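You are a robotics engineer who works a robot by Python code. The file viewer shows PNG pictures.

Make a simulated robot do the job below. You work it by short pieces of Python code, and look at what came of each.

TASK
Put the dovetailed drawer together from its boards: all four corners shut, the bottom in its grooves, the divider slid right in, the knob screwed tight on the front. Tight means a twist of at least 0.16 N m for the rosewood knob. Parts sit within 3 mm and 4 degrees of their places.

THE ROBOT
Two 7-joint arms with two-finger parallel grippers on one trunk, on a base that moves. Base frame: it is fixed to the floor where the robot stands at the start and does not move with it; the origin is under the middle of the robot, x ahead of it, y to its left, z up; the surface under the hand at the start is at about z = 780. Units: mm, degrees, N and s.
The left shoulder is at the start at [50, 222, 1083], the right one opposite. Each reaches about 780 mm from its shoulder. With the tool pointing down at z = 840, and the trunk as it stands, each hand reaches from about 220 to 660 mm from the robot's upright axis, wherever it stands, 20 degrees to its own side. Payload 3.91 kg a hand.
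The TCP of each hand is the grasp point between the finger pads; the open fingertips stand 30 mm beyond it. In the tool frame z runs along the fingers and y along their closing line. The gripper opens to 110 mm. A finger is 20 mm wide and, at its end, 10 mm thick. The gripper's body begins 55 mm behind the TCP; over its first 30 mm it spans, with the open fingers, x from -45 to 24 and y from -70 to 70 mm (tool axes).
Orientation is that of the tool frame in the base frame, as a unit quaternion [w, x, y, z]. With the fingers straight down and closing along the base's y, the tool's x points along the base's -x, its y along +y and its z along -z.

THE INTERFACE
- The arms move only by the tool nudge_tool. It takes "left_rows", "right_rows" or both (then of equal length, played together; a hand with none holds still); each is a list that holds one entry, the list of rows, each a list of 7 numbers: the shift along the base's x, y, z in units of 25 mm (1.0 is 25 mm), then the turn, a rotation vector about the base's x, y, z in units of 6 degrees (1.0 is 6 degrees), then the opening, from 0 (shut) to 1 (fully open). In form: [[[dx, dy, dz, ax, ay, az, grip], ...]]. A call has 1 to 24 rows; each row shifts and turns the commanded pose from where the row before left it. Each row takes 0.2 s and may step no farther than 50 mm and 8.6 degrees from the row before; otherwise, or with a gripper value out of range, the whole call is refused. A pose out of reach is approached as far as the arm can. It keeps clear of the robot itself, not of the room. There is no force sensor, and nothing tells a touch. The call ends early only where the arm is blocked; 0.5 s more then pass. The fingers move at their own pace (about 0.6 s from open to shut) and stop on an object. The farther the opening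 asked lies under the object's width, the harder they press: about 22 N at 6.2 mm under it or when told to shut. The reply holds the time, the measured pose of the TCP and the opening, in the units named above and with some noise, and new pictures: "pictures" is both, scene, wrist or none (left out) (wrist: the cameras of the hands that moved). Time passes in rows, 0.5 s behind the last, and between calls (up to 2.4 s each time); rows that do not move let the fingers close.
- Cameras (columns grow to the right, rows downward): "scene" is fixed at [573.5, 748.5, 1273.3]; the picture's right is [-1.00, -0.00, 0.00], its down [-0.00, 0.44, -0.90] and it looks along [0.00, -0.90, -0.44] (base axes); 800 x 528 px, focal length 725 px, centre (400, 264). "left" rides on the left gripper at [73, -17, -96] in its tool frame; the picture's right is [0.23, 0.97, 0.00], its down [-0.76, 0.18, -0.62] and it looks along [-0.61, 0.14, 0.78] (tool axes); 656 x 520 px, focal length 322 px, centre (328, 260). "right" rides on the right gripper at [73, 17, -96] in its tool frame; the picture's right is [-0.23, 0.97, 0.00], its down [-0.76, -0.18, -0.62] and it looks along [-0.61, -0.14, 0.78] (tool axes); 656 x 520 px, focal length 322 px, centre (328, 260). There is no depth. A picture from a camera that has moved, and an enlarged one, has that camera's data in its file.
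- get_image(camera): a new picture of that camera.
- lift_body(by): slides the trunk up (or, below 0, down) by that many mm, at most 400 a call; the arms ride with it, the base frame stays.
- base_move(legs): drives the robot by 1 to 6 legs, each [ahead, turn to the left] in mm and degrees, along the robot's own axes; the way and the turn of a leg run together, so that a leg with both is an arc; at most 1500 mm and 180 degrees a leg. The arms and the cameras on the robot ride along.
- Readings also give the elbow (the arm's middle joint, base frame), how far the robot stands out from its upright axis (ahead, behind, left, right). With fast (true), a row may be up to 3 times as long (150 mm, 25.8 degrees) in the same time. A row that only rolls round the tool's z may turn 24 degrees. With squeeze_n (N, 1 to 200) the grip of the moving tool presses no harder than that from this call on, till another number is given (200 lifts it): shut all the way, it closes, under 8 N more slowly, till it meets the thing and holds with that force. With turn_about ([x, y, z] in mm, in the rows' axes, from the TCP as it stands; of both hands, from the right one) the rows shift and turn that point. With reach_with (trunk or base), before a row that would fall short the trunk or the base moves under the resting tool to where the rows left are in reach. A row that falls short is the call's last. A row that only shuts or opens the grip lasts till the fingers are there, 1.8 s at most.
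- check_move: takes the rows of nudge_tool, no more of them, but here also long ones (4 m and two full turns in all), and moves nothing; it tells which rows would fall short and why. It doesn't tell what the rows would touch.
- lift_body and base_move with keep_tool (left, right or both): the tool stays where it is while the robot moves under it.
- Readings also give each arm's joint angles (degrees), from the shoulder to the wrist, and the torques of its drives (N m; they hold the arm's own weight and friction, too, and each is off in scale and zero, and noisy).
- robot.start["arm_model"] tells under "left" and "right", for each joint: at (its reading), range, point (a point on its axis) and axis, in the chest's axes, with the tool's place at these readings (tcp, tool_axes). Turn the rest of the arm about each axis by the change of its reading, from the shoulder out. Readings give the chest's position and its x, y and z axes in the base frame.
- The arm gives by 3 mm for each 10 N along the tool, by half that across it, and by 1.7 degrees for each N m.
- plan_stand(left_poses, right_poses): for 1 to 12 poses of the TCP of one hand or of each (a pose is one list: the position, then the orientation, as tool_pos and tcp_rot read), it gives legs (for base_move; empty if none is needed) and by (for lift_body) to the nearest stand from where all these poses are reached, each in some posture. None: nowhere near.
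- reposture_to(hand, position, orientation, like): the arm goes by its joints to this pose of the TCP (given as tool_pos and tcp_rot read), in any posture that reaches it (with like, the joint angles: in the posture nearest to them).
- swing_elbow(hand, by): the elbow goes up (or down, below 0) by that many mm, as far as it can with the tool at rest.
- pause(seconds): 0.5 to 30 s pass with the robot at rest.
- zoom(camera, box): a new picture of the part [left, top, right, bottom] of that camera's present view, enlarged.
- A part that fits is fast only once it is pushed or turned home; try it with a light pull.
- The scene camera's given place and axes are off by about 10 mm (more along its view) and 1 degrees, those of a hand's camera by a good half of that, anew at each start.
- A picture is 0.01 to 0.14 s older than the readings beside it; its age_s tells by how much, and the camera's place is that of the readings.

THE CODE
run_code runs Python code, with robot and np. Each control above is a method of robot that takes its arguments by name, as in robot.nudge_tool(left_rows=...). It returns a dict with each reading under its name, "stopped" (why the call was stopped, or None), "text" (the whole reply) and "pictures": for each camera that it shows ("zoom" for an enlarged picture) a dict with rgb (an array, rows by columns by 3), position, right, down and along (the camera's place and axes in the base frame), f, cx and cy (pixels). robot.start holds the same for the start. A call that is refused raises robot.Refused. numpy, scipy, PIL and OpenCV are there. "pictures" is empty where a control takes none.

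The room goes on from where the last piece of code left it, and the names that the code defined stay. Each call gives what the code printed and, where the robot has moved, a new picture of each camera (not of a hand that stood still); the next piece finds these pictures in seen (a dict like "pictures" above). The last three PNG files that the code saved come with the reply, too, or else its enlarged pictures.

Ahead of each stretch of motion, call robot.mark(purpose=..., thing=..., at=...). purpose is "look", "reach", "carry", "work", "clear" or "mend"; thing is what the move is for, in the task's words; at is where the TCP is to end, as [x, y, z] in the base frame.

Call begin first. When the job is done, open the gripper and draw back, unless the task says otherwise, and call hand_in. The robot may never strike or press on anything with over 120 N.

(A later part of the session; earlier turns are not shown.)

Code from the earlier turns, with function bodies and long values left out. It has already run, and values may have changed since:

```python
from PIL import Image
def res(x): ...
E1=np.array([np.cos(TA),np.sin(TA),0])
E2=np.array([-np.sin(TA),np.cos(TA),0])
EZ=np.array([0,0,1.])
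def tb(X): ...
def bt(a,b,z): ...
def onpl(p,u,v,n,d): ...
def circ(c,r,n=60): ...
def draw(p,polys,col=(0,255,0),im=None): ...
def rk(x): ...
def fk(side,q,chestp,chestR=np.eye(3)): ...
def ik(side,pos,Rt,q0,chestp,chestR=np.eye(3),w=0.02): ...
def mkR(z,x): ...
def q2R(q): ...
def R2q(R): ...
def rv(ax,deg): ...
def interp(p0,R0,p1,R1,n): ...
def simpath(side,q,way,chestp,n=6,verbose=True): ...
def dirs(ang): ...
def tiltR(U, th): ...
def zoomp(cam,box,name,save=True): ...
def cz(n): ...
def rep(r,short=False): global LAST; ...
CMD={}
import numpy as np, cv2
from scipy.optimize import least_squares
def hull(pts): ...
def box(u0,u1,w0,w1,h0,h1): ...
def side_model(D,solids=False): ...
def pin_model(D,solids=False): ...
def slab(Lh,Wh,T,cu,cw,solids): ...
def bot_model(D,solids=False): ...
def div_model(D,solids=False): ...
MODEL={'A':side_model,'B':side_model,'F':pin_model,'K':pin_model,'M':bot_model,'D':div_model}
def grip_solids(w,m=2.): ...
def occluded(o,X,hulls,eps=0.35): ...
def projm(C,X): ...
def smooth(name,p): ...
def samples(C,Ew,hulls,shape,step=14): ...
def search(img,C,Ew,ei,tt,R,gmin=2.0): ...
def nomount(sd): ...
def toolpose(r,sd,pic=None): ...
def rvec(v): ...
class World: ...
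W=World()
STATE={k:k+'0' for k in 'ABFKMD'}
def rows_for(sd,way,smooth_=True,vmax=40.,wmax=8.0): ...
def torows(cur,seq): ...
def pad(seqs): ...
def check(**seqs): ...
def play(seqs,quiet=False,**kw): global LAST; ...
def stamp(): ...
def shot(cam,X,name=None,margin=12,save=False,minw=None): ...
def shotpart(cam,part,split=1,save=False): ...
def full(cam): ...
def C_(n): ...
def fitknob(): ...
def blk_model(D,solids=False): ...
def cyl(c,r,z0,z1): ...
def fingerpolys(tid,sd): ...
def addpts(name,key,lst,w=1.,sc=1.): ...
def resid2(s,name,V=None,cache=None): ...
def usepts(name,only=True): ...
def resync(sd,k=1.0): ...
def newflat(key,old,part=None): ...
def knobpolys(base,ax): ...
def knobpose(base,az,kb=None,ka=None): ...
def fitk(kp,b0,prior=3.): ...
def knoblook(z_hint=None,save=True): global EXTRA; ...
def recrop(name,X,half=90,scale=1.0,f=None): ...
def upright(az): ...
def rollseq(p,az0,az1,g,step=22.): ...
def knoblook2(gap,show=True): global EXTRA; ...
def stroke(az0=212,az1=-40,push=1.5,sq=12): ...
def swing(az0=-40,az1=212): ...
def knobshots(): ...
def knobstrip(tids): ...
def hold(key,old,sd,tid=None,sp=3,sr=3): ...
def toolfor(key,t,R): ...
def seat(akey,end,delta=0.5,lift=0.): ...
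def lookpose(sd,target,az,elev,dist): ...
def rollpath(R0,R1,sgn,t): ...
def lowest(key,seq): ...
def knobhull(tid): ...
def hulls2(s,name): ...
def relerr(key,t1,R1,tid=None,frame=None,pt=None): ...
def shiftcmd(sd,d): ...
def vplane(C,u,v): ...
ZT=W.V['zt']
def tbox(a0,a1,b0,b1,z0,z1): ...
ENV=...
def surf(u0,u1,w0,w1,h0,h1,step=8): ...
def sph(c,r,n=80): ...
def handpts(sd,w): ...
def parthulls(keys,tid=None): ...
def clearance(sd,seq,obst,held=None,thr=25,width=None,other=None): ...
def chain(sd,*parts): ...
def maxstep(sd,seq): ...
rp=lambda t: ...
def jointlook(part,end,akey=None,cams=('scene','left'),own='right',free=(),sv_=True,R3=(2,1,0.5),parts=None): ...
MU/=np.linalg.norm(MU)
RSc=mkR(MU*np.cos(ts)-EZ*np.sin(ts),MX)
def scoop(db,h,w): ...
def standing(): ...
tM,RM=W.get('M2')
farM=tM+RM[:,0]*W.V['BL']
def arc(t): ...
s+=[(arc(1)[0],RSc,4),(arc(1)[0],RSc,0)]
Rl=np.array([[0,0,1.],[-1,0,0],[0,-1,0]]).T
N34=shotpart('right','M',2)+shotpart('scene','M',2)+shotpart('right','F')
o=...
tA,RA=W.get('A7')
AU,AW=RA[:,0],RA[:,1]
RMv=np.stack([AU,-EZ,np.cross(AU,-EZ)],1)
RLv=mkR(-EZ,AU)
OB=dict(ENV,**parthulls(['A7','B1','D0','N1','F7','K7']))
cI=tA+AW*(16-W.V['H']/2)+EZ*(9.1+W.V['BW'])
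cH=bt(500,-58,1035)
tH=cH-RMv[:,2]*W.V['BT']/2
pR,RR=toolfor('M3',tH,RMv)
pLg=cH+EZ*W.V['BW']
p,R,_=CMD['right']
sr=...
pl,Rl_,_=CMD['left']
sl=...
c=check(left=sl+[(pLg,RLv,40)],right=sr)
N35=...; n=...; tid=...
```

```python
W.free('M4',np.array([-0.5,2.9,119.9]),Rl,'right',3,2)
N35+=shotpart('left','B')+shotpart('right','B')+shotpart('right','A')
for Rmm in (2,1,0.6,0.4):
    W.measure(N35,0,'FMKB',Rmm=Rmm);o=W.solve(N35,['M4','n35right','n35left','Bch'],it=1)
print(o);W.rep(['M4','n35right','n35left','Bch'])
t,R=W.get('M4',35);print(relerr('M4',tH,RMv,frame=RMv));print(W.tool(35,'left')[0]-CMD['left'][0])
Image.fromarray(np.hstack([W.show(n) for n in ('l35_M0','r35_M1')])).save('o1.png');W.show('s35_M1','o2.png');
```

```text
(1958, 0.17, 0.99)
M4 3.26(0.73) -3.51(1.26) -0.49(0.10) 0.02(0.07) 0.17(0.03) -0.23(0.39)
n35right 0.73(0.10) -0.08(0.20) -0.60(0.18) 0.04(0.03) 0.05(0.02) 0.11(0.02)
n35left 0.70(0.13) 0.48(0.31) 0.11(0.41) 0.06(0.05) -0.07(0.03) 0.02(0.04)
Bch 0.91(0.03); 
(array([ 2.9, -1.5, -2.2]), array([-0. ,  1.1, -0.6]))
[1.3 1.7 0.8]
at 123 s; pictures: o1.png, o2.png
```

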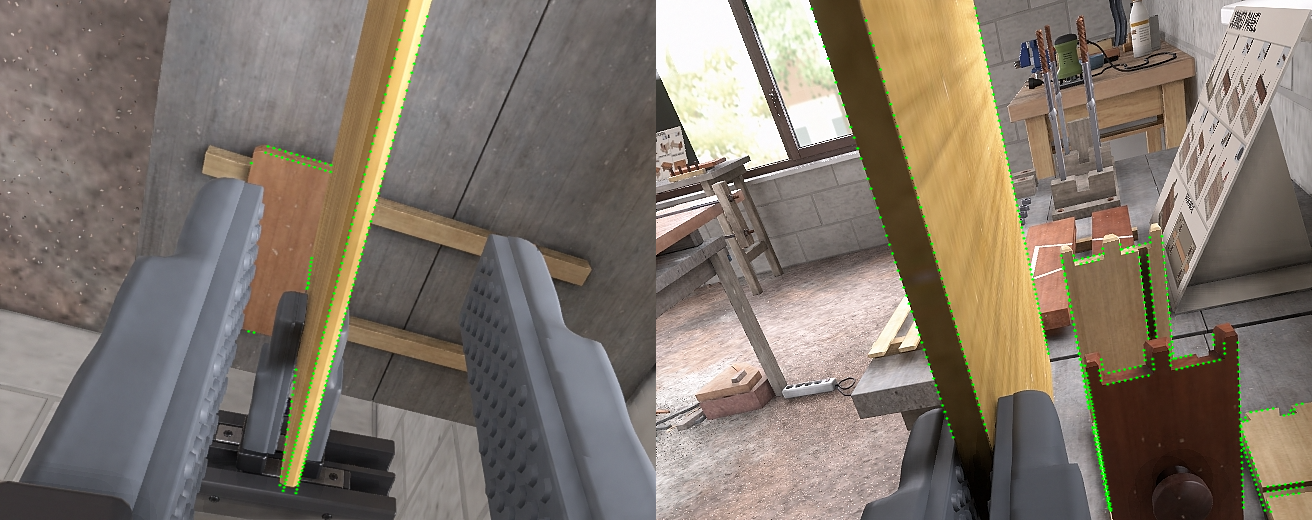

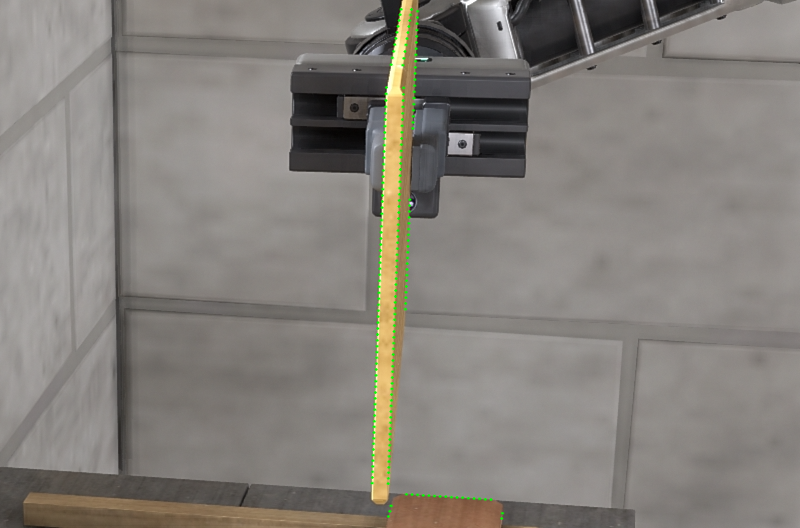

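```python
W.V['M4.0']=0.5;W.V['M4.1']=0;W.V['M4.5']=0
t,R=W.get('M4',35);cM=t+R[:,2]*W.V['BT']/2
RLg=mkR(R[:,1],R[:,0]);pLg=cM-R[:,1]*(W.V['BW']-4)
resync('left',0.8)
s=chain('left',('w',[(pLg,RLg,24,4)]),[(pLg,RLg,12),(pLg,RLg,0)])
robot.mark(purpose='reach',thing='bottom',at=[float(x) for x in pLg])
r=play(dict(left=s));tid=stamp()
```

```text
t 126.0 stopped None chest [132.3, 0.5, 1078.3]
  left [ 483.5 -148.5 1103.6] w 5.8 dpos [-0.1 -1.6 -1.2] drot [-0.1  0.1 -0.1] 
     q [127.2, -15.1, -92.3, 61.1, 127.4, -96.9, -18.6] tq [10.58, 7.76, 3.52, -4.81, -0.68, 0.13, 0.18]
  right [ 469.8 -266.3 1033.9] w 5.4 dpos [-0.2 -0.5 -1.1] drot [ 0.1 -0.  -0.6] 
     q [28.8, 99.2, -43.9, 113.2, 9.4, 67.2, -108.5] tq [4.84, 8.31, 5.11, 1.04, 0.81, 0.72, -0.12]
at 126 s; pictures: scene, right, left
```

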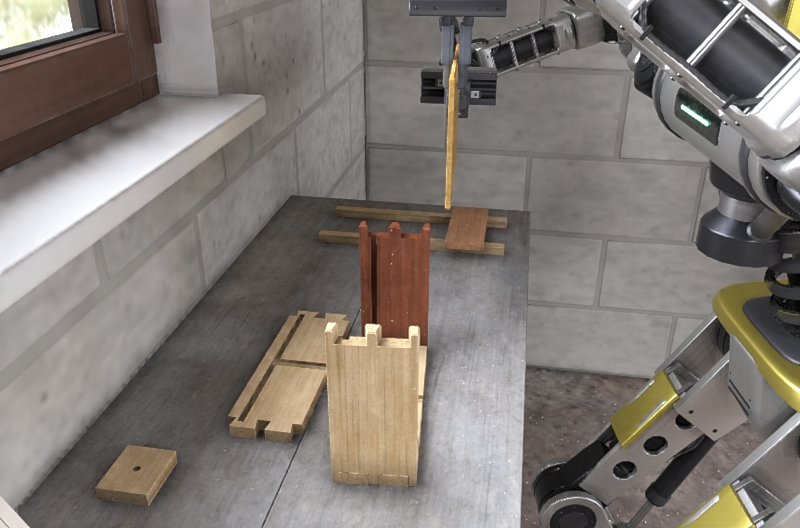

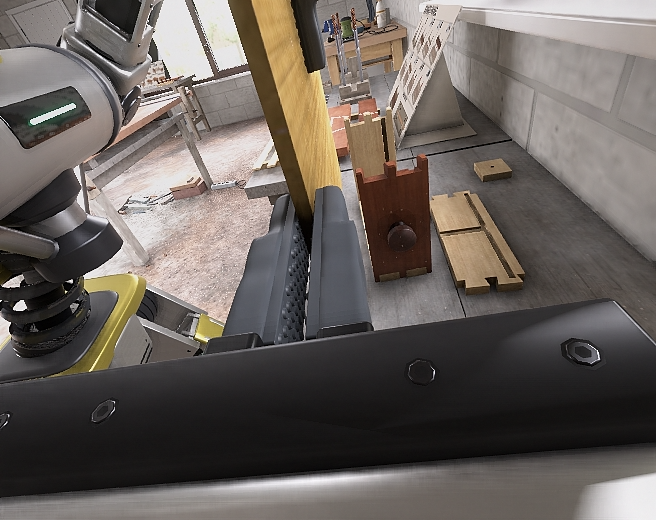

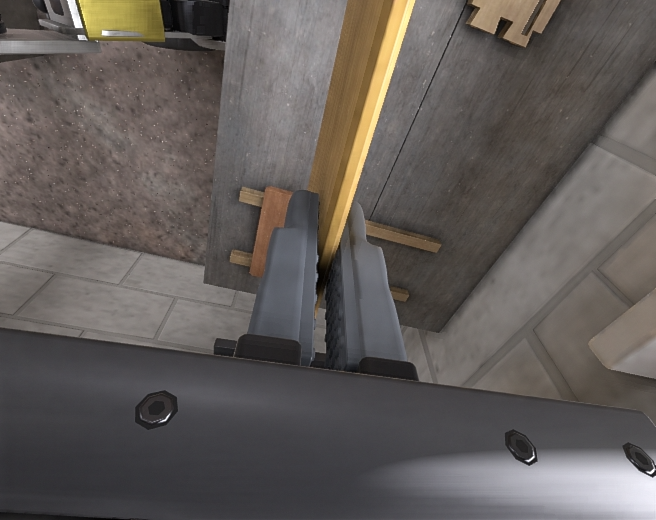

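```python
def bot_model(D,solids=False):
    Lh,Wh,T,cw,ch=D['BL'],D['BW'],D['BT'],D['Bcw'],D['Bch']
    if solids:return [np.array([(t*u,s*w,h) for t in (1,-1) for s in (1,-1) for u,w,h in ((Lh,Wh-cw,0),(Lh,Wh-cw,T),(Lh-ch,Wh,ch),(Lh-ch,Wh,T-ch))],float)]
    return np.array([[(s*Lh,-Wh+cw,h),(s*Lh,Wh-cw,h)] for s in (1,-1) for h in (0,T)]+[[(-Lh+2,s*Wh,h),(Lh-2,s*Wh,h)] for s in (1,-1) for h in (ch,T-ch)]
      +[[(t*(Lh-ch),s*Wh,ch),(t*(Lh-ch),s*Wh,T-ch)] for s in (1,-1) for t in (1,-1)],float)
MODEL['M']=bot_model
t,R=W.get('M4',36);p,Rt=W.tool(36,'left')
Rl2=np.array([[1,0,0],[0,0,1],[0,-1,0.]]).T;tl=Rt.T@(t-p);print(tl,np.round(Rt.T@R,3).T.tolist())
W.free('M5',[tl[0],2.9,tl[2]],Rl2,'left',4,2);STATE['M']='M5'
def botseat(lift):
    V=W.V;tA,RA=W.get(STATE['A']);u,w,h=RA.T;R=np.stack([u,-h,np.cross(u,-h)],1)
    c=tA+w*((V['g1']+V['g2'])/2-V['H']/2)+h*(V['T']-4.7+V['BW']+lift)
    return c-R[:,2]*V['BT']/2,R
LIFT0=13.8+141.9-9.1     # bottom edge level with the shoulders
pI,RI=toolfor('M5',*botseat(LIFT0+20));print(tb(pI))
def lookrow(sd,C,target,above):
    """camera at C, camera on top, target 'above' degrees over the picture's centre"""
    mp,mR=nomount(sd);c=W.vec(sd);mp=mp+mR@c[:3];am=mR@np.array([0,-np.sin(np.radians(above)),np.cos(np.radians(above))]);al=np.array(target)-C;al/=np.linalg.norm(al)
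    def Rr(x):return tiltR(dirs(x[0])[0],x[1])
    s=least_squares(lambda x:Rr(x)@am-al,[np.degrees(np.arctan2(al[1],al[0])),0]);R=Rr(s.x);print('az,tilt',s.x);return C-R@mp,R
pV,RV=lookrow('right',bt(395,-75,1020),bt(565,160,930),16);print(tb(pV))
p,R,_=CMD['right'];pl,Rl_,_=CMD['left']
sr=chain('right',[(p,R,40)],('w',[(p-R[:,2]*25,R,40,2),(p-R[:,2]*20-E1*40-EZ*15,rollpath(R,RV,0,0.35),50,4),(pV,RV,70,7)]))
sl=chain('left',[(pl,Rl_,0)]*3,('w',[(pl+EZ*25+E2*40+E1*10,Rl_,0,3),(pI+EZ*12-E2*30-E1*5,RI,0,6),(pI,RI,0,2)]))
OB=dict(ENV,**parthulls(['A7','B1','D0','N1','F7','K7']))
clearance('left',sl,OB,held='M5',width=6,other=sr,thr=30);clearance('right',sr,OB,thr=40)
c=check(left=sl,right=sr)
```

```text
[ 1.6  2.7 69.3] [[1.0, 0.005, -0.0], [0.0, 0.005, 1.0], [0.005, -1.0, 0.005]]
[ 565.3  200.4 1100. ]
az,tilt [38.6 -4.7]
[440.7   9.9 962. ]
left {('held', 'F7'): (5.8, 16), ('held', 'o_fing'): (-11.5, 1), ('held', 'K7'): (5.8, 16)}
right {}
16 rows: right hand would fall short: row 11, 12, 13, 14, 15, 16 (row 11: joint 4 at its end (1 is at the shoulder); short by 11.0 mm and 2.0 degrees; the last pose is in reach with the trunk moved by 100.0 mm; with reach_with the robot looks for a place from which the rows are in reach)
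at 126 s; pictures: scene
```

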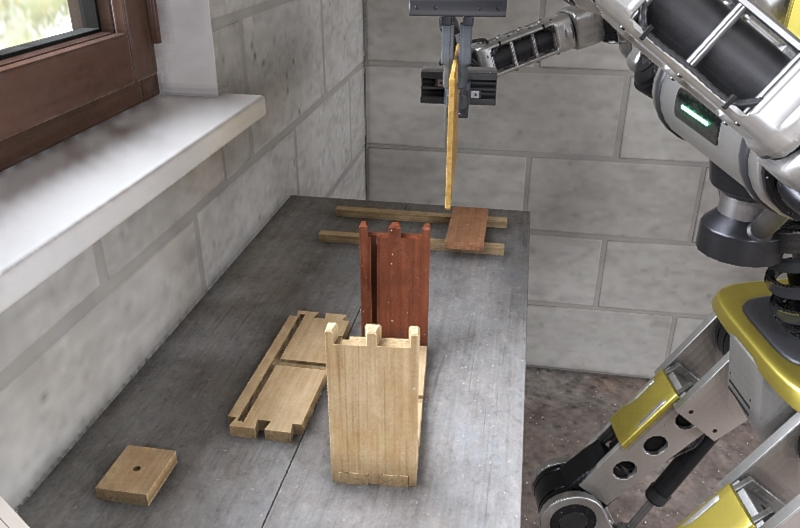

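```python
pV,RV=lookrow('right',bt(435,-85,990),bt(565,160,915),16);print(tb(pV))
pI,RI=toolfor('M5',*botseat(LIFT0+22))
sr=chain('right',[(p,R,40)],('w',[(p-R[:,2]*22,R,40,2),(p-R[:,2]*10-E1*25-EZ*25,rollpath(R,RV,0,0.35),45,4),(pV,RV,50,7)]))
sl=chain('left',[(pl,Rl_,0)]*3,('w',[(pl+EZ*25+E2*40+E1*10,Rl_,0,3),(pI+EZ*15-E2*30-E1*5,RI,0,6),(pI,RI,0,2)]))
clearance('left',sl,OB,held='M5',width=6,thr=30);clearance('right',sr,OB,thr=40)
keep=dict(CMD);CMD['left']=sl[5];clearance('left',sl[6:],{},held='M5',width=6,other=sr[6:],thr=40);CMD.update(keep)
c=check(left=sl,right=sr)
def botlook(free=(),R3=(2,1,0.5,0.4),pin=True):
    tid=stamp();tA,RA=W.get(STATE['A']);t,R=W.get(STATE['M'],tid);V=W.V
    Ns=shotpart('left','M',2)+shotpart('left','A',2)+shotpart('right','M',2)+shotpart('right','F',2)+shotpart('right','K')+shotpart('scene','M',1)+shotpart('scene','F',2)+shotpart('scene','K',2)+shotpart('right','B')+shotpart('left','B')
    J={}
    for e in (-1,1):
        X=np.array(box(e*95,e*122,-42,0,140,185))@RA.T+tA
        for c_ in ('scene','right','left'):J[c_,e]=shot(c_,X,'J%d'%e,margin=6)
    for e in (-1,1):Ns.append(shot('scene',np.array(box(e*100,e*112,-80,-30,-15,15))@R.T+t,'Mt%d'%e))
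    Ns=[n for n in Ns+list(J.values()) if n]
    for Rmm in R3:
        W.measure(Ns,0,'AFKMB',Rmm=Rmm);o=W.solve(Ns,[f'n{tid}left',f'n{tid}right']+list(free),it=1)
    tS,RS=botseat(0);tA,RA=W.get(STATE['A'])
    print(o)
    for e in (-1,1):
        a=relerr(STATE['M'],tS,RS,frame=RA,pt=[e*110,76,3]);print('corner',e,np.round(a[0],2).tolist(),'rot',np.round(a[1],2).tolist())
    standing();W.rep(list(free));print('left tool-CMD',W.tool(tid,'left')[0]-CMD['left'][0])
    rowsi=[np.hstack([W.show(J[c_,e])[:520,:656] if J[c_,e] and c_!='scene' else (W.show(J[c_,e])[:520,72:728] if J[c_,e] else np.zeros((520,656,3),np.uint8)) for c_ in ('scene','right','left')]) for e in (-1,1)]
    Image.fromarray(np.vstack(rowsi)).save('o1.png');return Ns
if 'every row' in c['text']:
    robot.mark(purpose='carry',thing='bottom',at=[float(x) for x in pI])
    r=play(dict(left=sl,right=sr))
    W.free('F8',*W.get('F7'),None,1,0.5);W.free('K8',*W.get('K7'),None,1,0.5);STATE.update(F='F8',K='K8')
    N37=botlook(['M5','F8','K8'],R3=(4,2,1,0.5,0.4))
```

```text
az,tilt [46.5 -6.8]
[469.6   7.2 935.5]
left {('held', 'F7'): (7.8, 16), ('held', 'K7'): (7.8, 16)}
right {}
left {('held', 'o_fing'): (30.7, 1)}
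16 rows: right hand would fall short: row 13, 14, 15, 16 (row 13: joint 3, 7 at its end (1 is at the shoulder); short by 28.0 mm and 3.0 degrees; another posture of the arm reaches the last pose; with reach_with the robot looks for a place from which the rows are in reach)
at 126 s; pictures: scene
```

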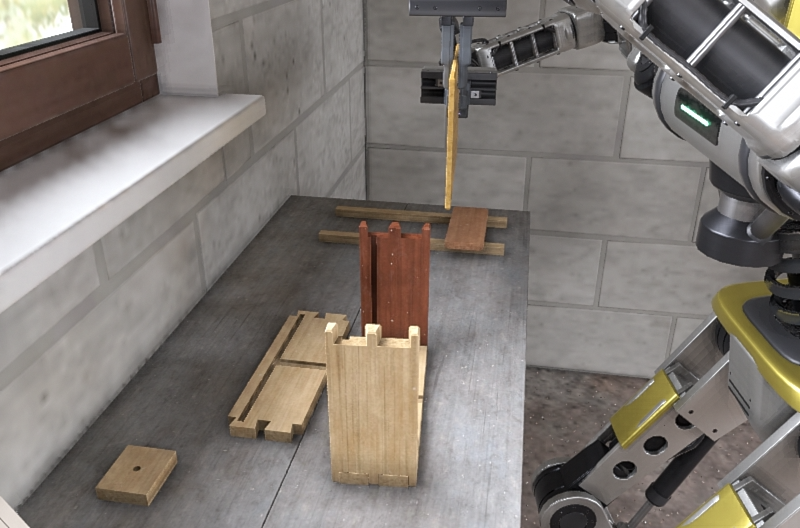

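```python
mp,mR=nomount('right');mp=mp+mR@W.vec('right')[:3]
RV=tiltR(dirs(79.7-17)[0],0);pV=bt(445,-120,1005)-RV@mp;print(tb(pV))
sr=chain('right',[(p,R,40)],('w',[(p-R[:,2]*22,R,40,2),(p-R[:,2]*15-E1*25-EZ*25,rollpath(R,RV,0,0.35),35,4),(pV,RV,25,7)]))
clearance('right',sr,OB,thr=40)
keep=dict(CMD);CMD['left']=sl[5];clearance('left',sl[6:],{},held='M5',width=6,other=sr[6:],thr=40);CMD.update(keep)
c=check(left=sl,right=sr)
q=simpath('right',LAST['right_joint angles'],[('end',pV,RV)],np.array([132,0,1079.]),n=6)
if 'every row' in c['text'] and abs(q[5])>25:
    robot.mark(purpose='carry',thing='bottom',at=[float(x) for x in pI])
    r=play(dict(left=sl,right=sr))
    W.free('F8',*W.get('F7'),None,1,0.5);W.free('K8',*W.get('K7'),None,1,0.5);STATE.update(F='F8',K='K8')
    N37=botlook(['M5','F8','K8'],R3=(4,2,1,0.5,0.4))
```

```text
[450.5 -28.6 939.5]
right {}
left {('held', 'o_fing'): (33.7, 1)}
16 rows: every row is in reach
end [   4.   80.  -41.  143.   45.   13. -172.] err 0.0 0.0 worst 0.0 elbow [ 290.1 -468.6 1014.8]
at 126 s; pictures: scene
```

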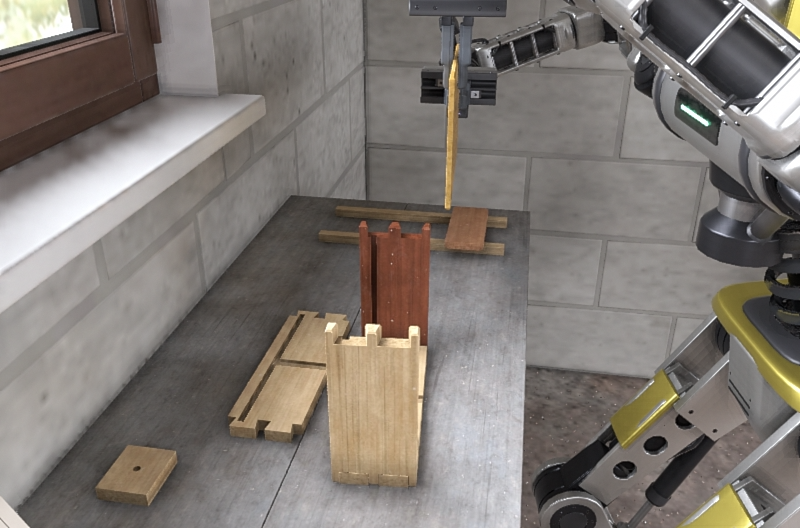

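```python
for (a,b,z,yaw,tl_) in [(450,-170,1040,8,4),(440,-200,1040,8,4),(460,-170,1050,5,6),(470,-150,1040,5,5),(450,-190,1060,10,6),(430,-220,1060,8,5)]:
    RV=tiltR(dirs(79.7-yaw)[0],tl_);pV=bt(a,b,z)-RV@mp
    q=simpath('right',LAST['right_joint angles'],[((a,b,z,yaw,tl_),pV,RV)],np.array([132,0,1079.]),n=5)
```

```text
(450, -170, 1040, 8, 4) [  28.  100.  -59.  141.   21.   32. -137.] err 0.0 0.0 worst 0.0 elbow [ 264.1 -478.7 1115.2]
(440, -200, 1040, 8, 4) [  29.  107.  -65.  140.   22.   41. -140.] err 0.0 0.0 worst 0.0 elbow [ 242.9 -475.8 1145.7]
(460, -170, 1050, 5, 6) [  27.  100.  -54.  139.   14.   34. -126.] err 0.0 0.0 worst 0.0 elbow [ 265.1 -478.1 1118.5]
(470, -150, 1040, 5, 5) [  25.   92.  -50.  137.    7.   29. -121.] err 0.0 0.0 worst 0.0 elbow [ 284.6 -477.  1082. ]
(450, -190, 1060, 10, 6) [  32.  108.  -61.  142.   23.   35. -134.] err 0.0 0.0 worst 0.0 elbow [ 239.2 -475.5 1148.2]
(430, -220, 1060, 8, 5) [  32.  116.  -67.  141.   22.   47. -137.] err 0.0 0.0 worst 0.0 elbow [ 215.4 -467.6 1177.7]
at 126 s; pictures: none, as the robot has not moved
```

```python
RV=tiltR(dirs(79.7-5)[0],4);pV=bt(465,-165,1035)-RV@mp;print(tb(pV))
sr=chain('right',[(p,R,40)],('w',[(p-R[:,2]*22,R,40,2),(p-R[:,2]*20-E1*20-EZ*15,rollpath(R,RV,0,0.35),35,4),(pV,RV,25,7)]))
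keep=dict(CMD);CMD['left']=sl[5];clearance('left',sl[6:],{},held='M5',width=6,other=sr[6:],thr=40);CMD.update(keep)
c=check(left=sl,right=sr)
if 'every row' in c['text']:
    robot.mark(purpose='carry',thing='bottom',at=[float(x) for x in pI])
    r=play(dict(left=sl,right=sr))
    W.free('F8',*W.get('F7'),None,1,0.5);W.free('K8',*W.get('K7'),None,1,0.5);STATE.update(F='F8',K='K8')
    N37=botlook(['M5','F8','K8'],R3=(4,2,1,0.5,0.4))
```

```text
[451.  -79.3 963.4]
left {('held', 'o_fing'): (35.5, 1)}
16 rows: every row is in reach
t 130.0 stopped None chest [132.0, -0.4, 1078.0]
  left [ 591.5   94.1 1101.9] w 5.8 dpos [-0.5 -2.  -0.1] drot [-0.2 -0.1 -0. ] 
     q [122.3, 22.8, -97.2, 78.4, 118.2, -101.2, -38.6] tq [13.43, -1.13, 4.33, -3.19, 0.03, -0.18, 0.04]
  right [ 429.8 -160.7  963.6] w 25.3 dpos [ 0.3 -2.1  0.2] drot [-0.1 -0.  -0.3] 
     q [26.7, 96.4, -55.5, 137.1, 13.4, 33.2, -128.3] tq [3.7, 7.48, 4.27, 1.89, 0.5, 0.59, 0.04]
(4475, 0.26, 0.94)
corner -1 [1.45, -0.73, 168.18] rot [-0.1, 0.19, -0.01]
corner 1 [1.45, -0.75, 167.44] rot [-0.1, 0.19, -0.01]
F foot [0.06, 0.14, 0.2] top [0.12, 0.33, 0.2] rot [-0.07, 0.02, 0.06]
K foot [-0.08, 0.14, 0.06] top [0.16, 0.34, 0.06] rot [-0.07, 0.08, 0.25]
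M5 2.79(0.21) 0.93(0.17) -0.70(0.04) 0.05(0.02) -0.02(0.03) -0.00(0.05)
F8 -0.03(0.06) 0.07(0.03) 0.33(0.08) 0.18(0.10) -0.26(0.05) 0.00(0.02)
K8 -0.11(0.07) -0.01(0.04) 0.10(0.11) 0.15(0.12) -0.03(0.05) 0.03(0.03)

left tool-CMD [-0.3 -0.8  0.2]
at 130 s; pictures: scene, right, left, o1.png
```

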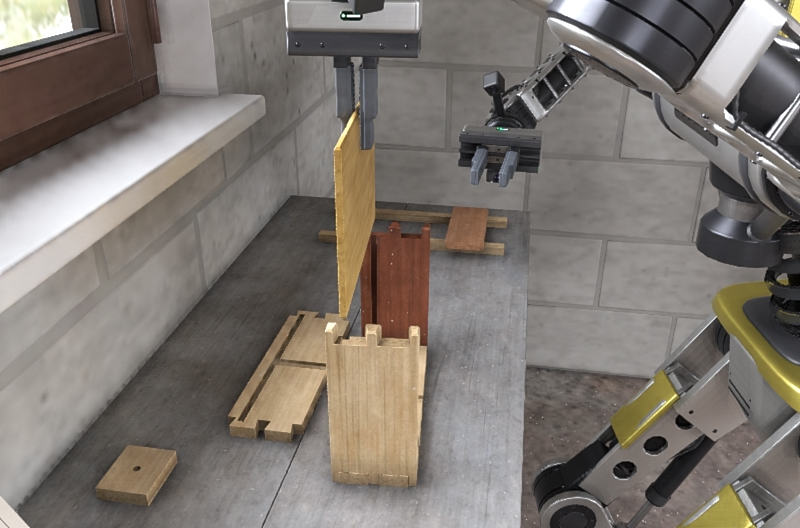

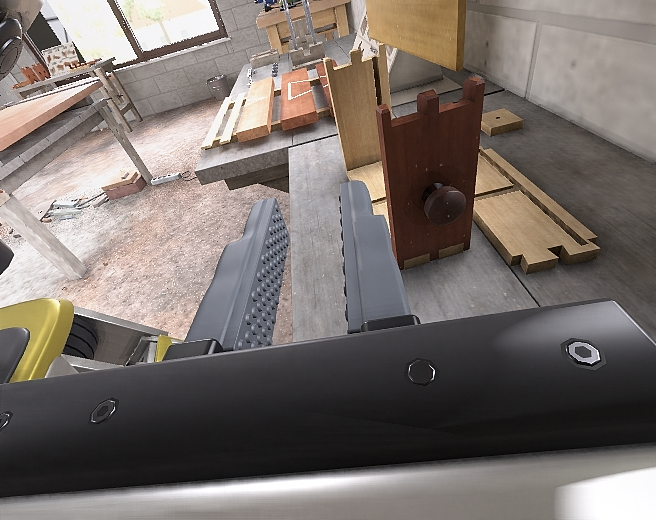

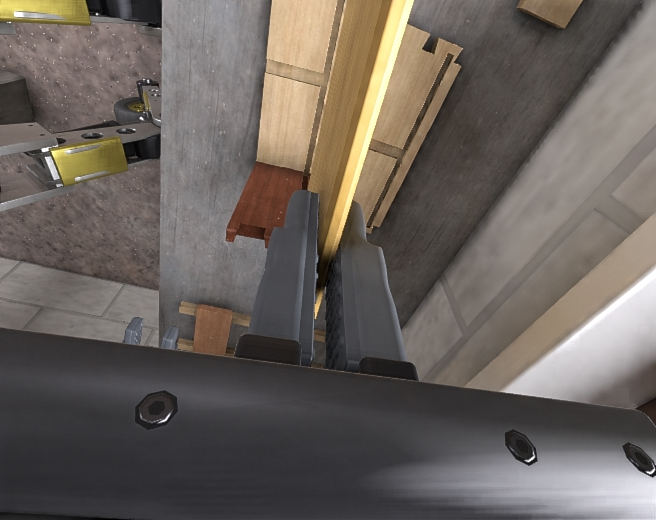

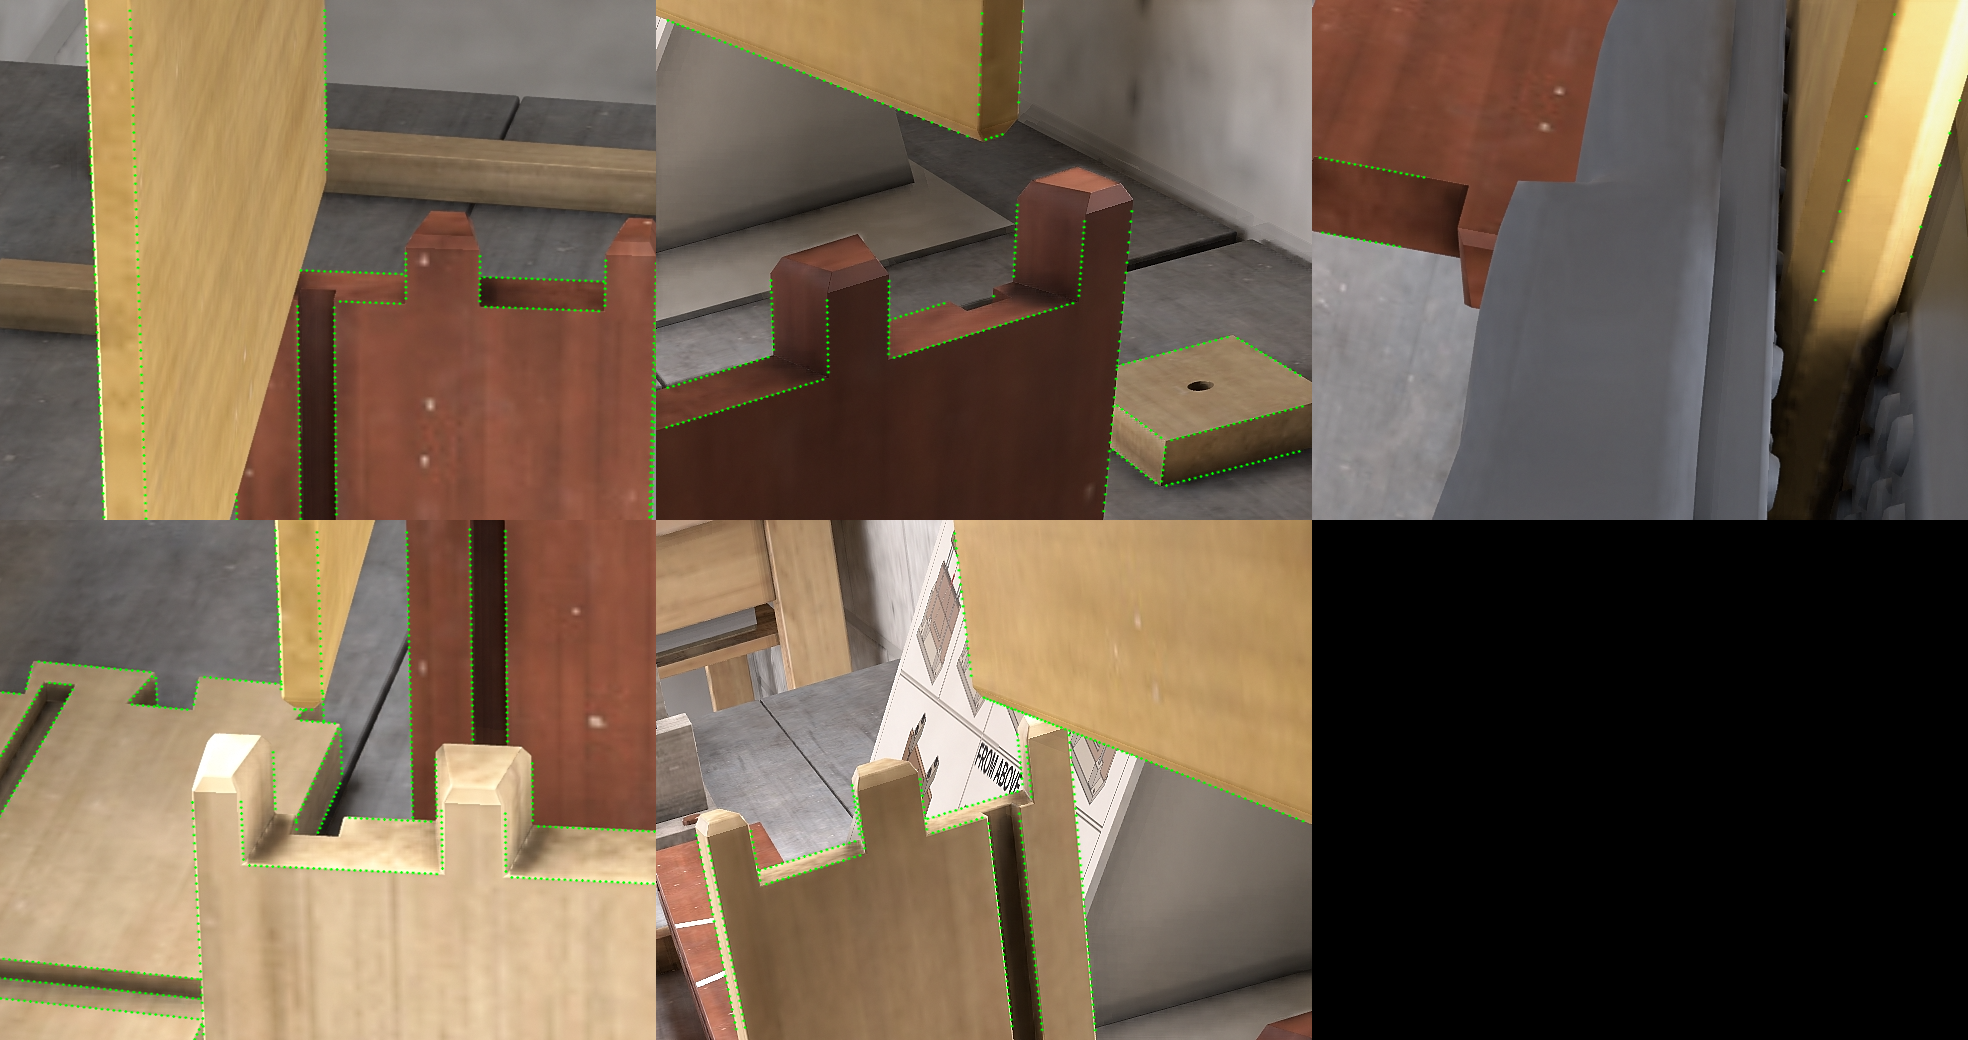

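```python
resync('left')
tA,RA=W.get('A7');AU,AW=RA[:,0],RA[:,1]
def bp(lift,du=0.14,dw=0.3):
    t,R=botseat(lift);return toolfor(STATE['M'],t+AU*du+AW*dw,R)
pI,RI=bp(LIFT0+3.5)
robot.mark(purpose='carry',thing='bottom',at=[float(x) for x in pI])
r=play(dict(left=rows_for('left',[(bp(LIFT0+15)[0],RI,0,1),(pI,RI,0,2)])))
N38=botlook(['M5'])
```

```text
t 131.5 stopped None chest [132.1, -0.4, 1078.5]
  left [ 591.7   92.5 1085. ] w 5.8 dpos [ 1.  -1.   0.6] drot [-0.2 -0.  -0. ] 
     q [121.5, 23.6, -98.9, 81.2, 117.9, -98.3, -37.7] tq [12.66, -0.03, 4.46, -2.76, -0.08, -0.08, 0.06]
  right [ 430.  -160.9  963.6] w 25.3 dpos [ 0.5 -2.3  0.2] drot [-0.1 -0.1 -0.2] 
     q [26.6, 96.3, -55.6, 137.0, 13.4, 33.3, -128.4] tq [3.6, 6.39, 4.36, 1.89, 0.48, 0.58, 0.08]
(4610, 0.24, 0.94)
corner -1 [0.13, -0.24, 150.1] rot [-0.12, 0.21, -0.01]
corner 1 [0.13, -0.28, 149.29] rot [-0.12, 0.21, -0.01]
F foot [0.06, 0.14, 0.2] top [0.12, 0.33, 0.2] rot [-0.07, 0.02, 0.06]
K foot [-0.08, 0.14, 0.06] top [0.16, 0.34, 0.06] rot [-0.07, 0.08, 0.25]
M5 2.96(0.19) 0.88(0.14) -0.70(0.03) 0.04(0.02) -0.02(0.02) 0.06(0.05)

left tool-CMD [ 0.3  0.2 -0.4]
at 131 s; pictures: scene, left, o1.png
```

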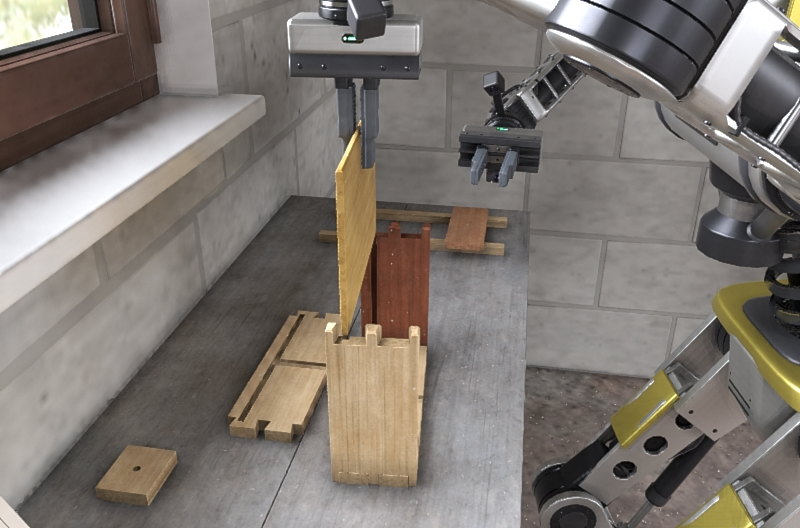

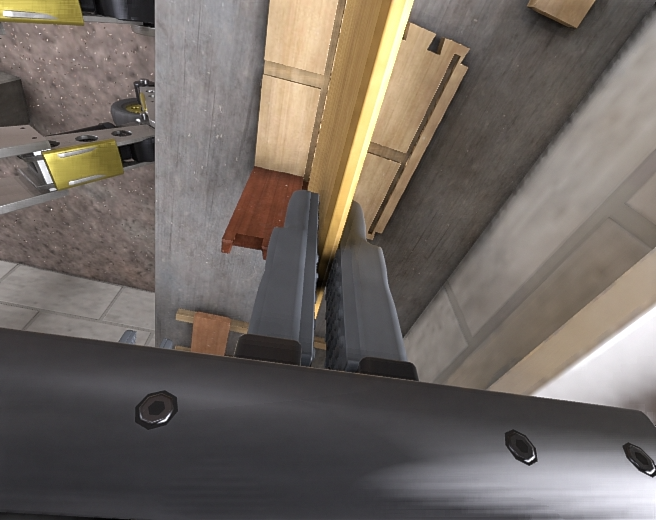

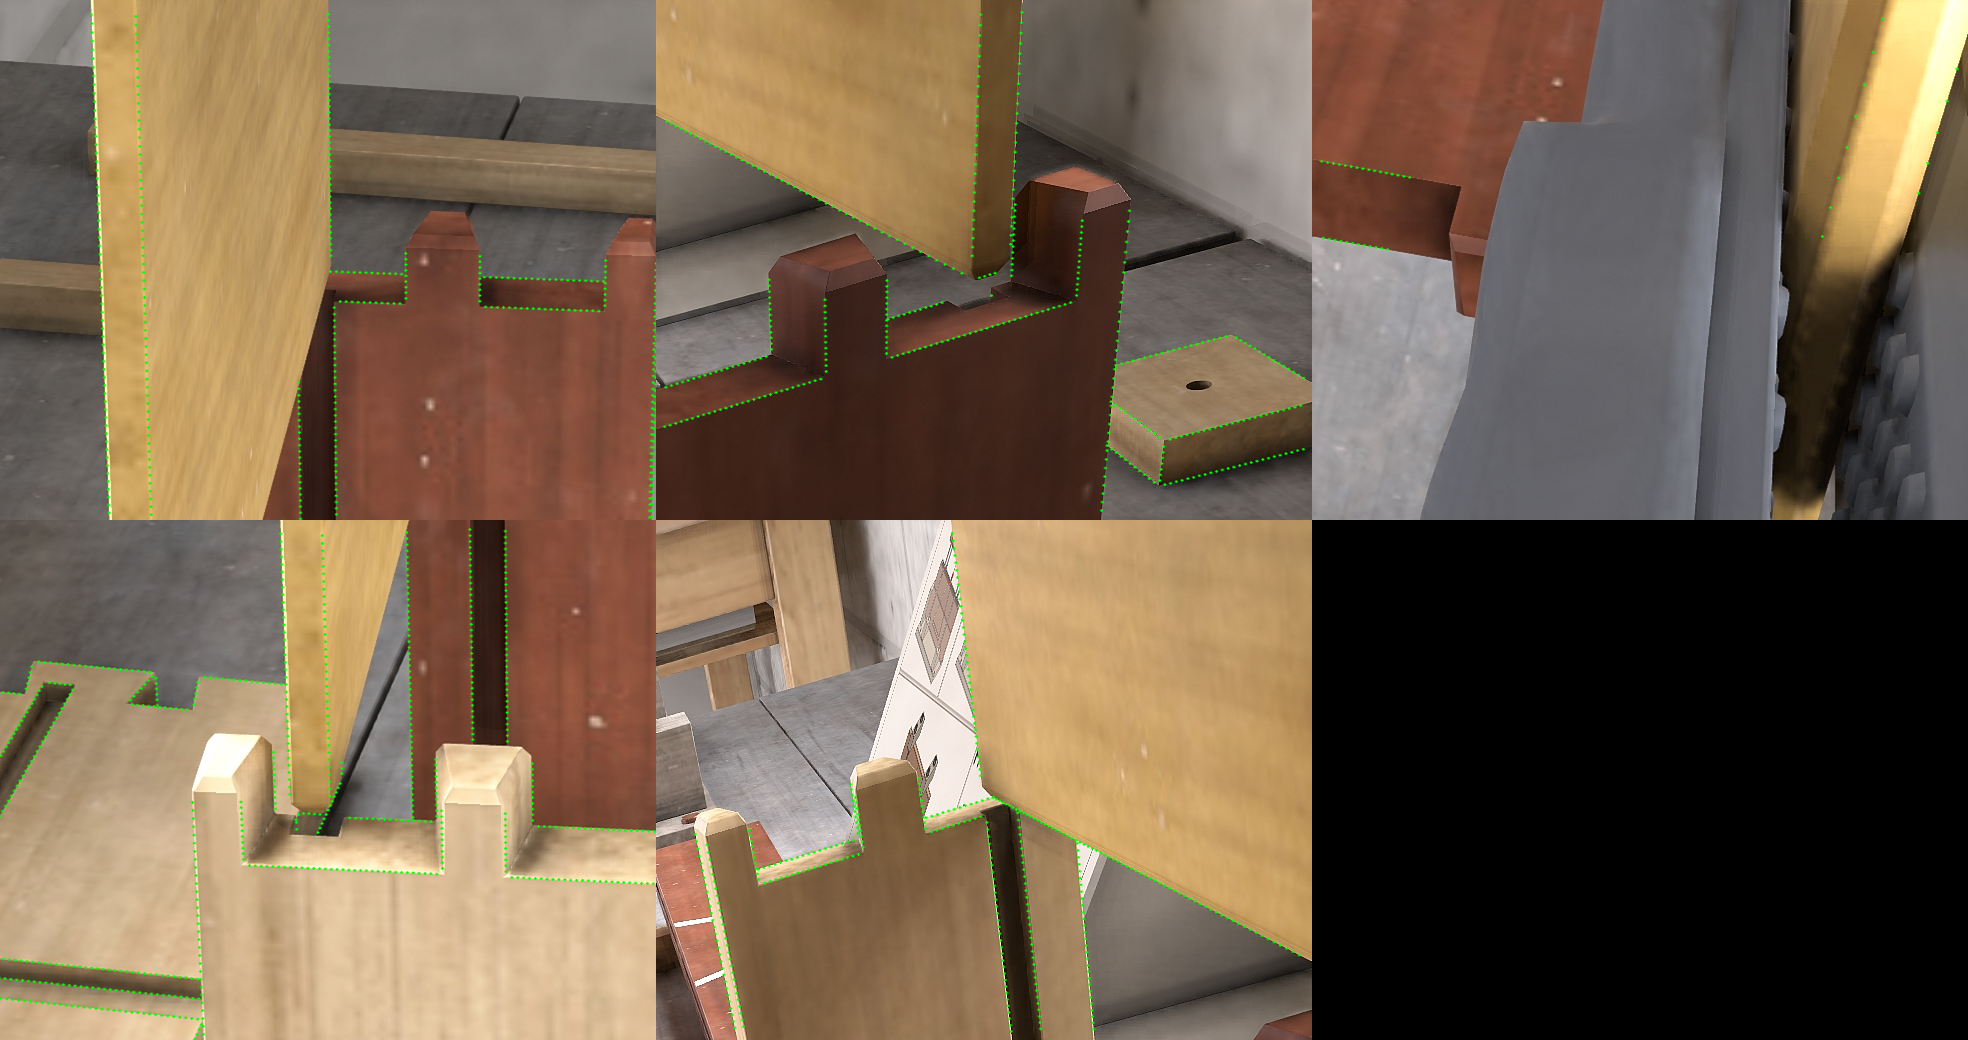

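```python
resync('left')
p1,RI=bp(LIFT0+2.0);p2,_=bp(LIFT0-12)
robot.mark(purpose='carry',thing='bottom',at=[float(x) for x in p2])
r=play(dict(left=rows_for('left',[(p1,RI,0,1),(bp(LIFT0-4)[0],RI,0,3),(p2,RI,0,2)])))
W.free('F9',*W.get('F8'),None,1,0.5);W.free('K9',*W.get('K8'),None,1,0.5);STATE.update(F='F9',K='K9')
N39=botlook(['M5','F9','K9'])
```

```text
t 133.3 stopped None chest [132.0, -0.4, 1078.5]
  left [ 591.4   93.1 1068.6] w 5.8 dpos [ 0.7 -0.2 -0.3] drot [ 0.3  0.  -0. ] 
     q [120.1, 24.0, -99.3, 83.0, 116.6, -97.0, -36.7] tq [12.62, 0.07, 4.41, -2.78, -0.1, -0.07, 0.06]
  right [ 429.9 -160.9  963.6] w 25.3 dpos [ 0.4 -2.3  0.2] drot [-0.2 -0.1 -0.3] 
     q [26.6, 96.3, -55.6, 137.0, 13.4, 33.3, -128.4] tq [3.7, 6.51, 4.44, 2.0, 0.52, 0.59, 0.05]
(4621, 0.25, 0.94)
corner -1 [0.55, -0.04, 133.9] rot [-0.05, -0.2, -0.0]
corner 1 [0.54, -0.06, 134.67] rot [-0.05, -0.2, -0.0]
F foot [0.09, 0.12, 0.17] top [0.09, 0.32, 0.17] rot [-0.07, 0.0, 0.08]
K foot [-0.1, 0.05, 0.0] top [0.12, 0.32, 0.0] rot [-0.09, 0.08, 0.24]
M5 3.03(0.19) 0.88(0.16) -0.67(0.03) 0.06(0.02) -0.02(0.02) 0.14(0.08)
F9 0.03(0.06) -0.02(0.03) 0.00(0.08) -0.03(0.10) -0.02(0.06) 0.00(0.02)
K9 -0.06(0.08) -0.05(0.04) 0.03(0.11) -0.01(0.12) -0.00(0.05) 0.02(0.03)

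left tool-CMD [ 0.2 -0.3 -0.3]
at 133 s; pictures: scene, left, o1.png
```

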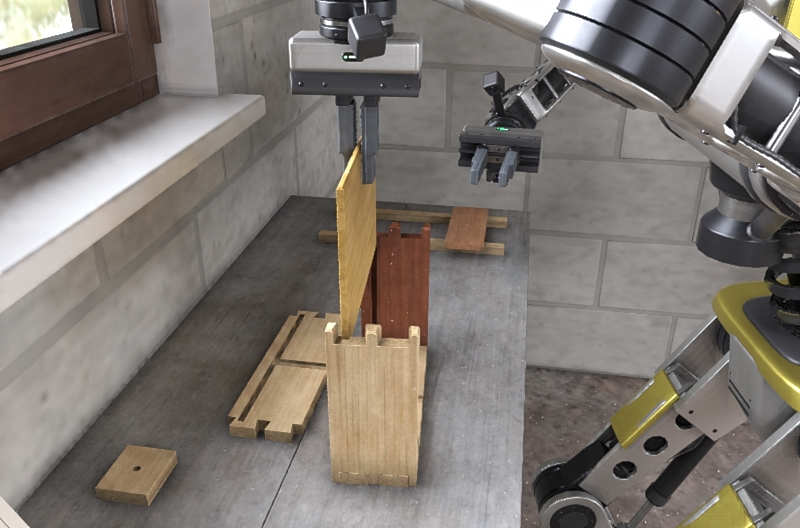

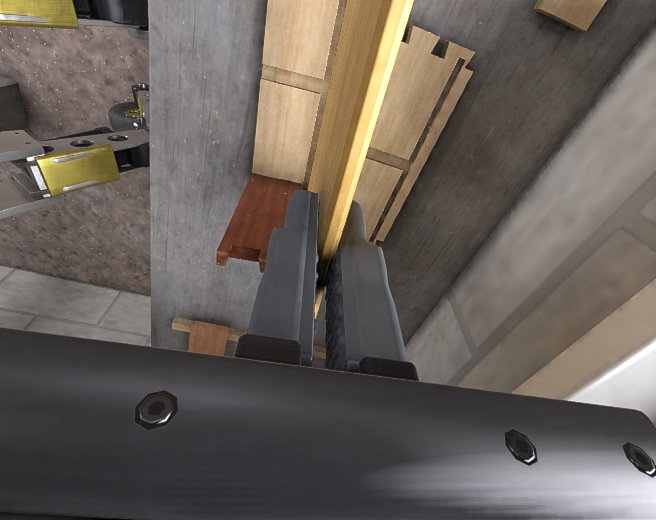

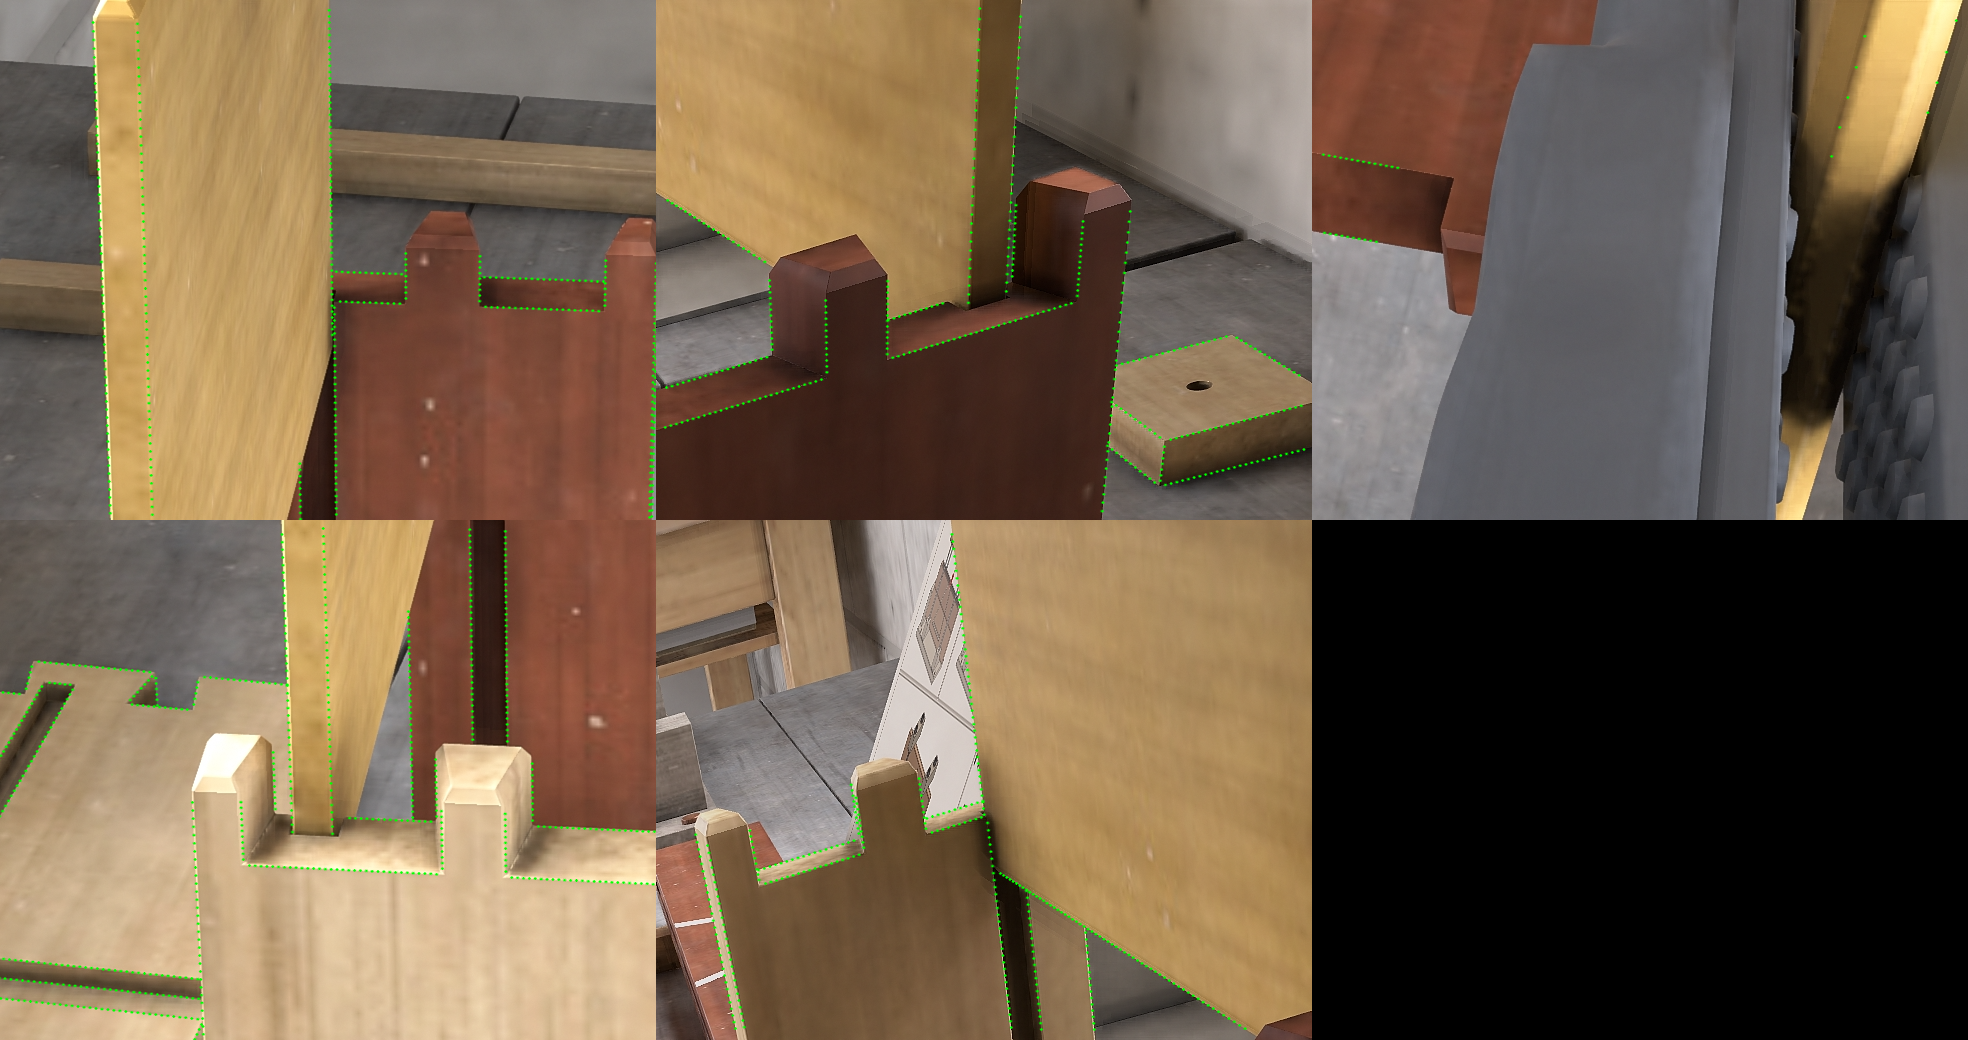

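```python
p2,RI=bp(9,du=0.2,dw=0.2)
robot.mark(purpose='carry',thing='bottom',at=[float(x) for x in p2])
r=play(dict(left=rows_for('left',[(p2,RI,0,14)])))
W.free('F10',*W.get('F9'),None,1,0.5);W.free('K10',*W.get('K9'),None,1,0.5);STATE.update(F='F10',K='K10');newflat('A8','A7')
N40=botlook(['F10','K10','A8'])
```

```text
t 136.8 stopped None chest [132.0, -0.4, 1077.9]
  left [590.   92.2 943.1] w 5.8 dpos [-0.8 -1.  -0.2] drot [ 0.1  0.5 -0. ] 
     q [109.6, 26.3, -106.1, 92.6, 107.4, -82.8, -32.5] tq [13.16, -0.46, 4.72, -1.87, -0.01, -0.12, 0.02]
  right [ 429.9 -160.9  963.7] w 25.3 dpos [ 0.4 -2.3  0.3] drot [-0.1 -0.1 -0.2] 
     q [26.7, 96.4, -55.5, 137.1, 13.4, 33.3, -128.3] tq [3.78, 6.39, 4.48, 2.43, 0.52, 0.57, 0.06]
(4627, 0.26, 0.94)
corner -1 [0.03, 0.65, 7.74] rot [0.3, -0.23, -0.02]
corner 1 [0.03, 0.56, 8.64] rot [0.3, -0.23, -0.02]
F foot [0.15, 0.13, 0.26] top [-0.5, 0.35, 0.26] rot [-0.07, -0.22, 0.02]
K foot [-0.08, 0.24, 0.14] top [0.17, 0.34, 0.14] rot [-0.03, 0.08, 0.3]
F10 -0.06(0.08) 0.04(0.03) -0.17(0.10) 0.04(0.10) -0.22(0.06) -0.01(0.03)
K10 0.14(0.09) 0.21(0.03) -0.13(0.13) 0.08(0.12) 0.01(0.05) -0.06(0.02)
A8 568.15(0.04) 99.92(0.05) 84.96(0.03)

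left tool-CMD [ 0.2 -0.7 -0.8]
at 137 s; pictures: scene, left, o1.png
```

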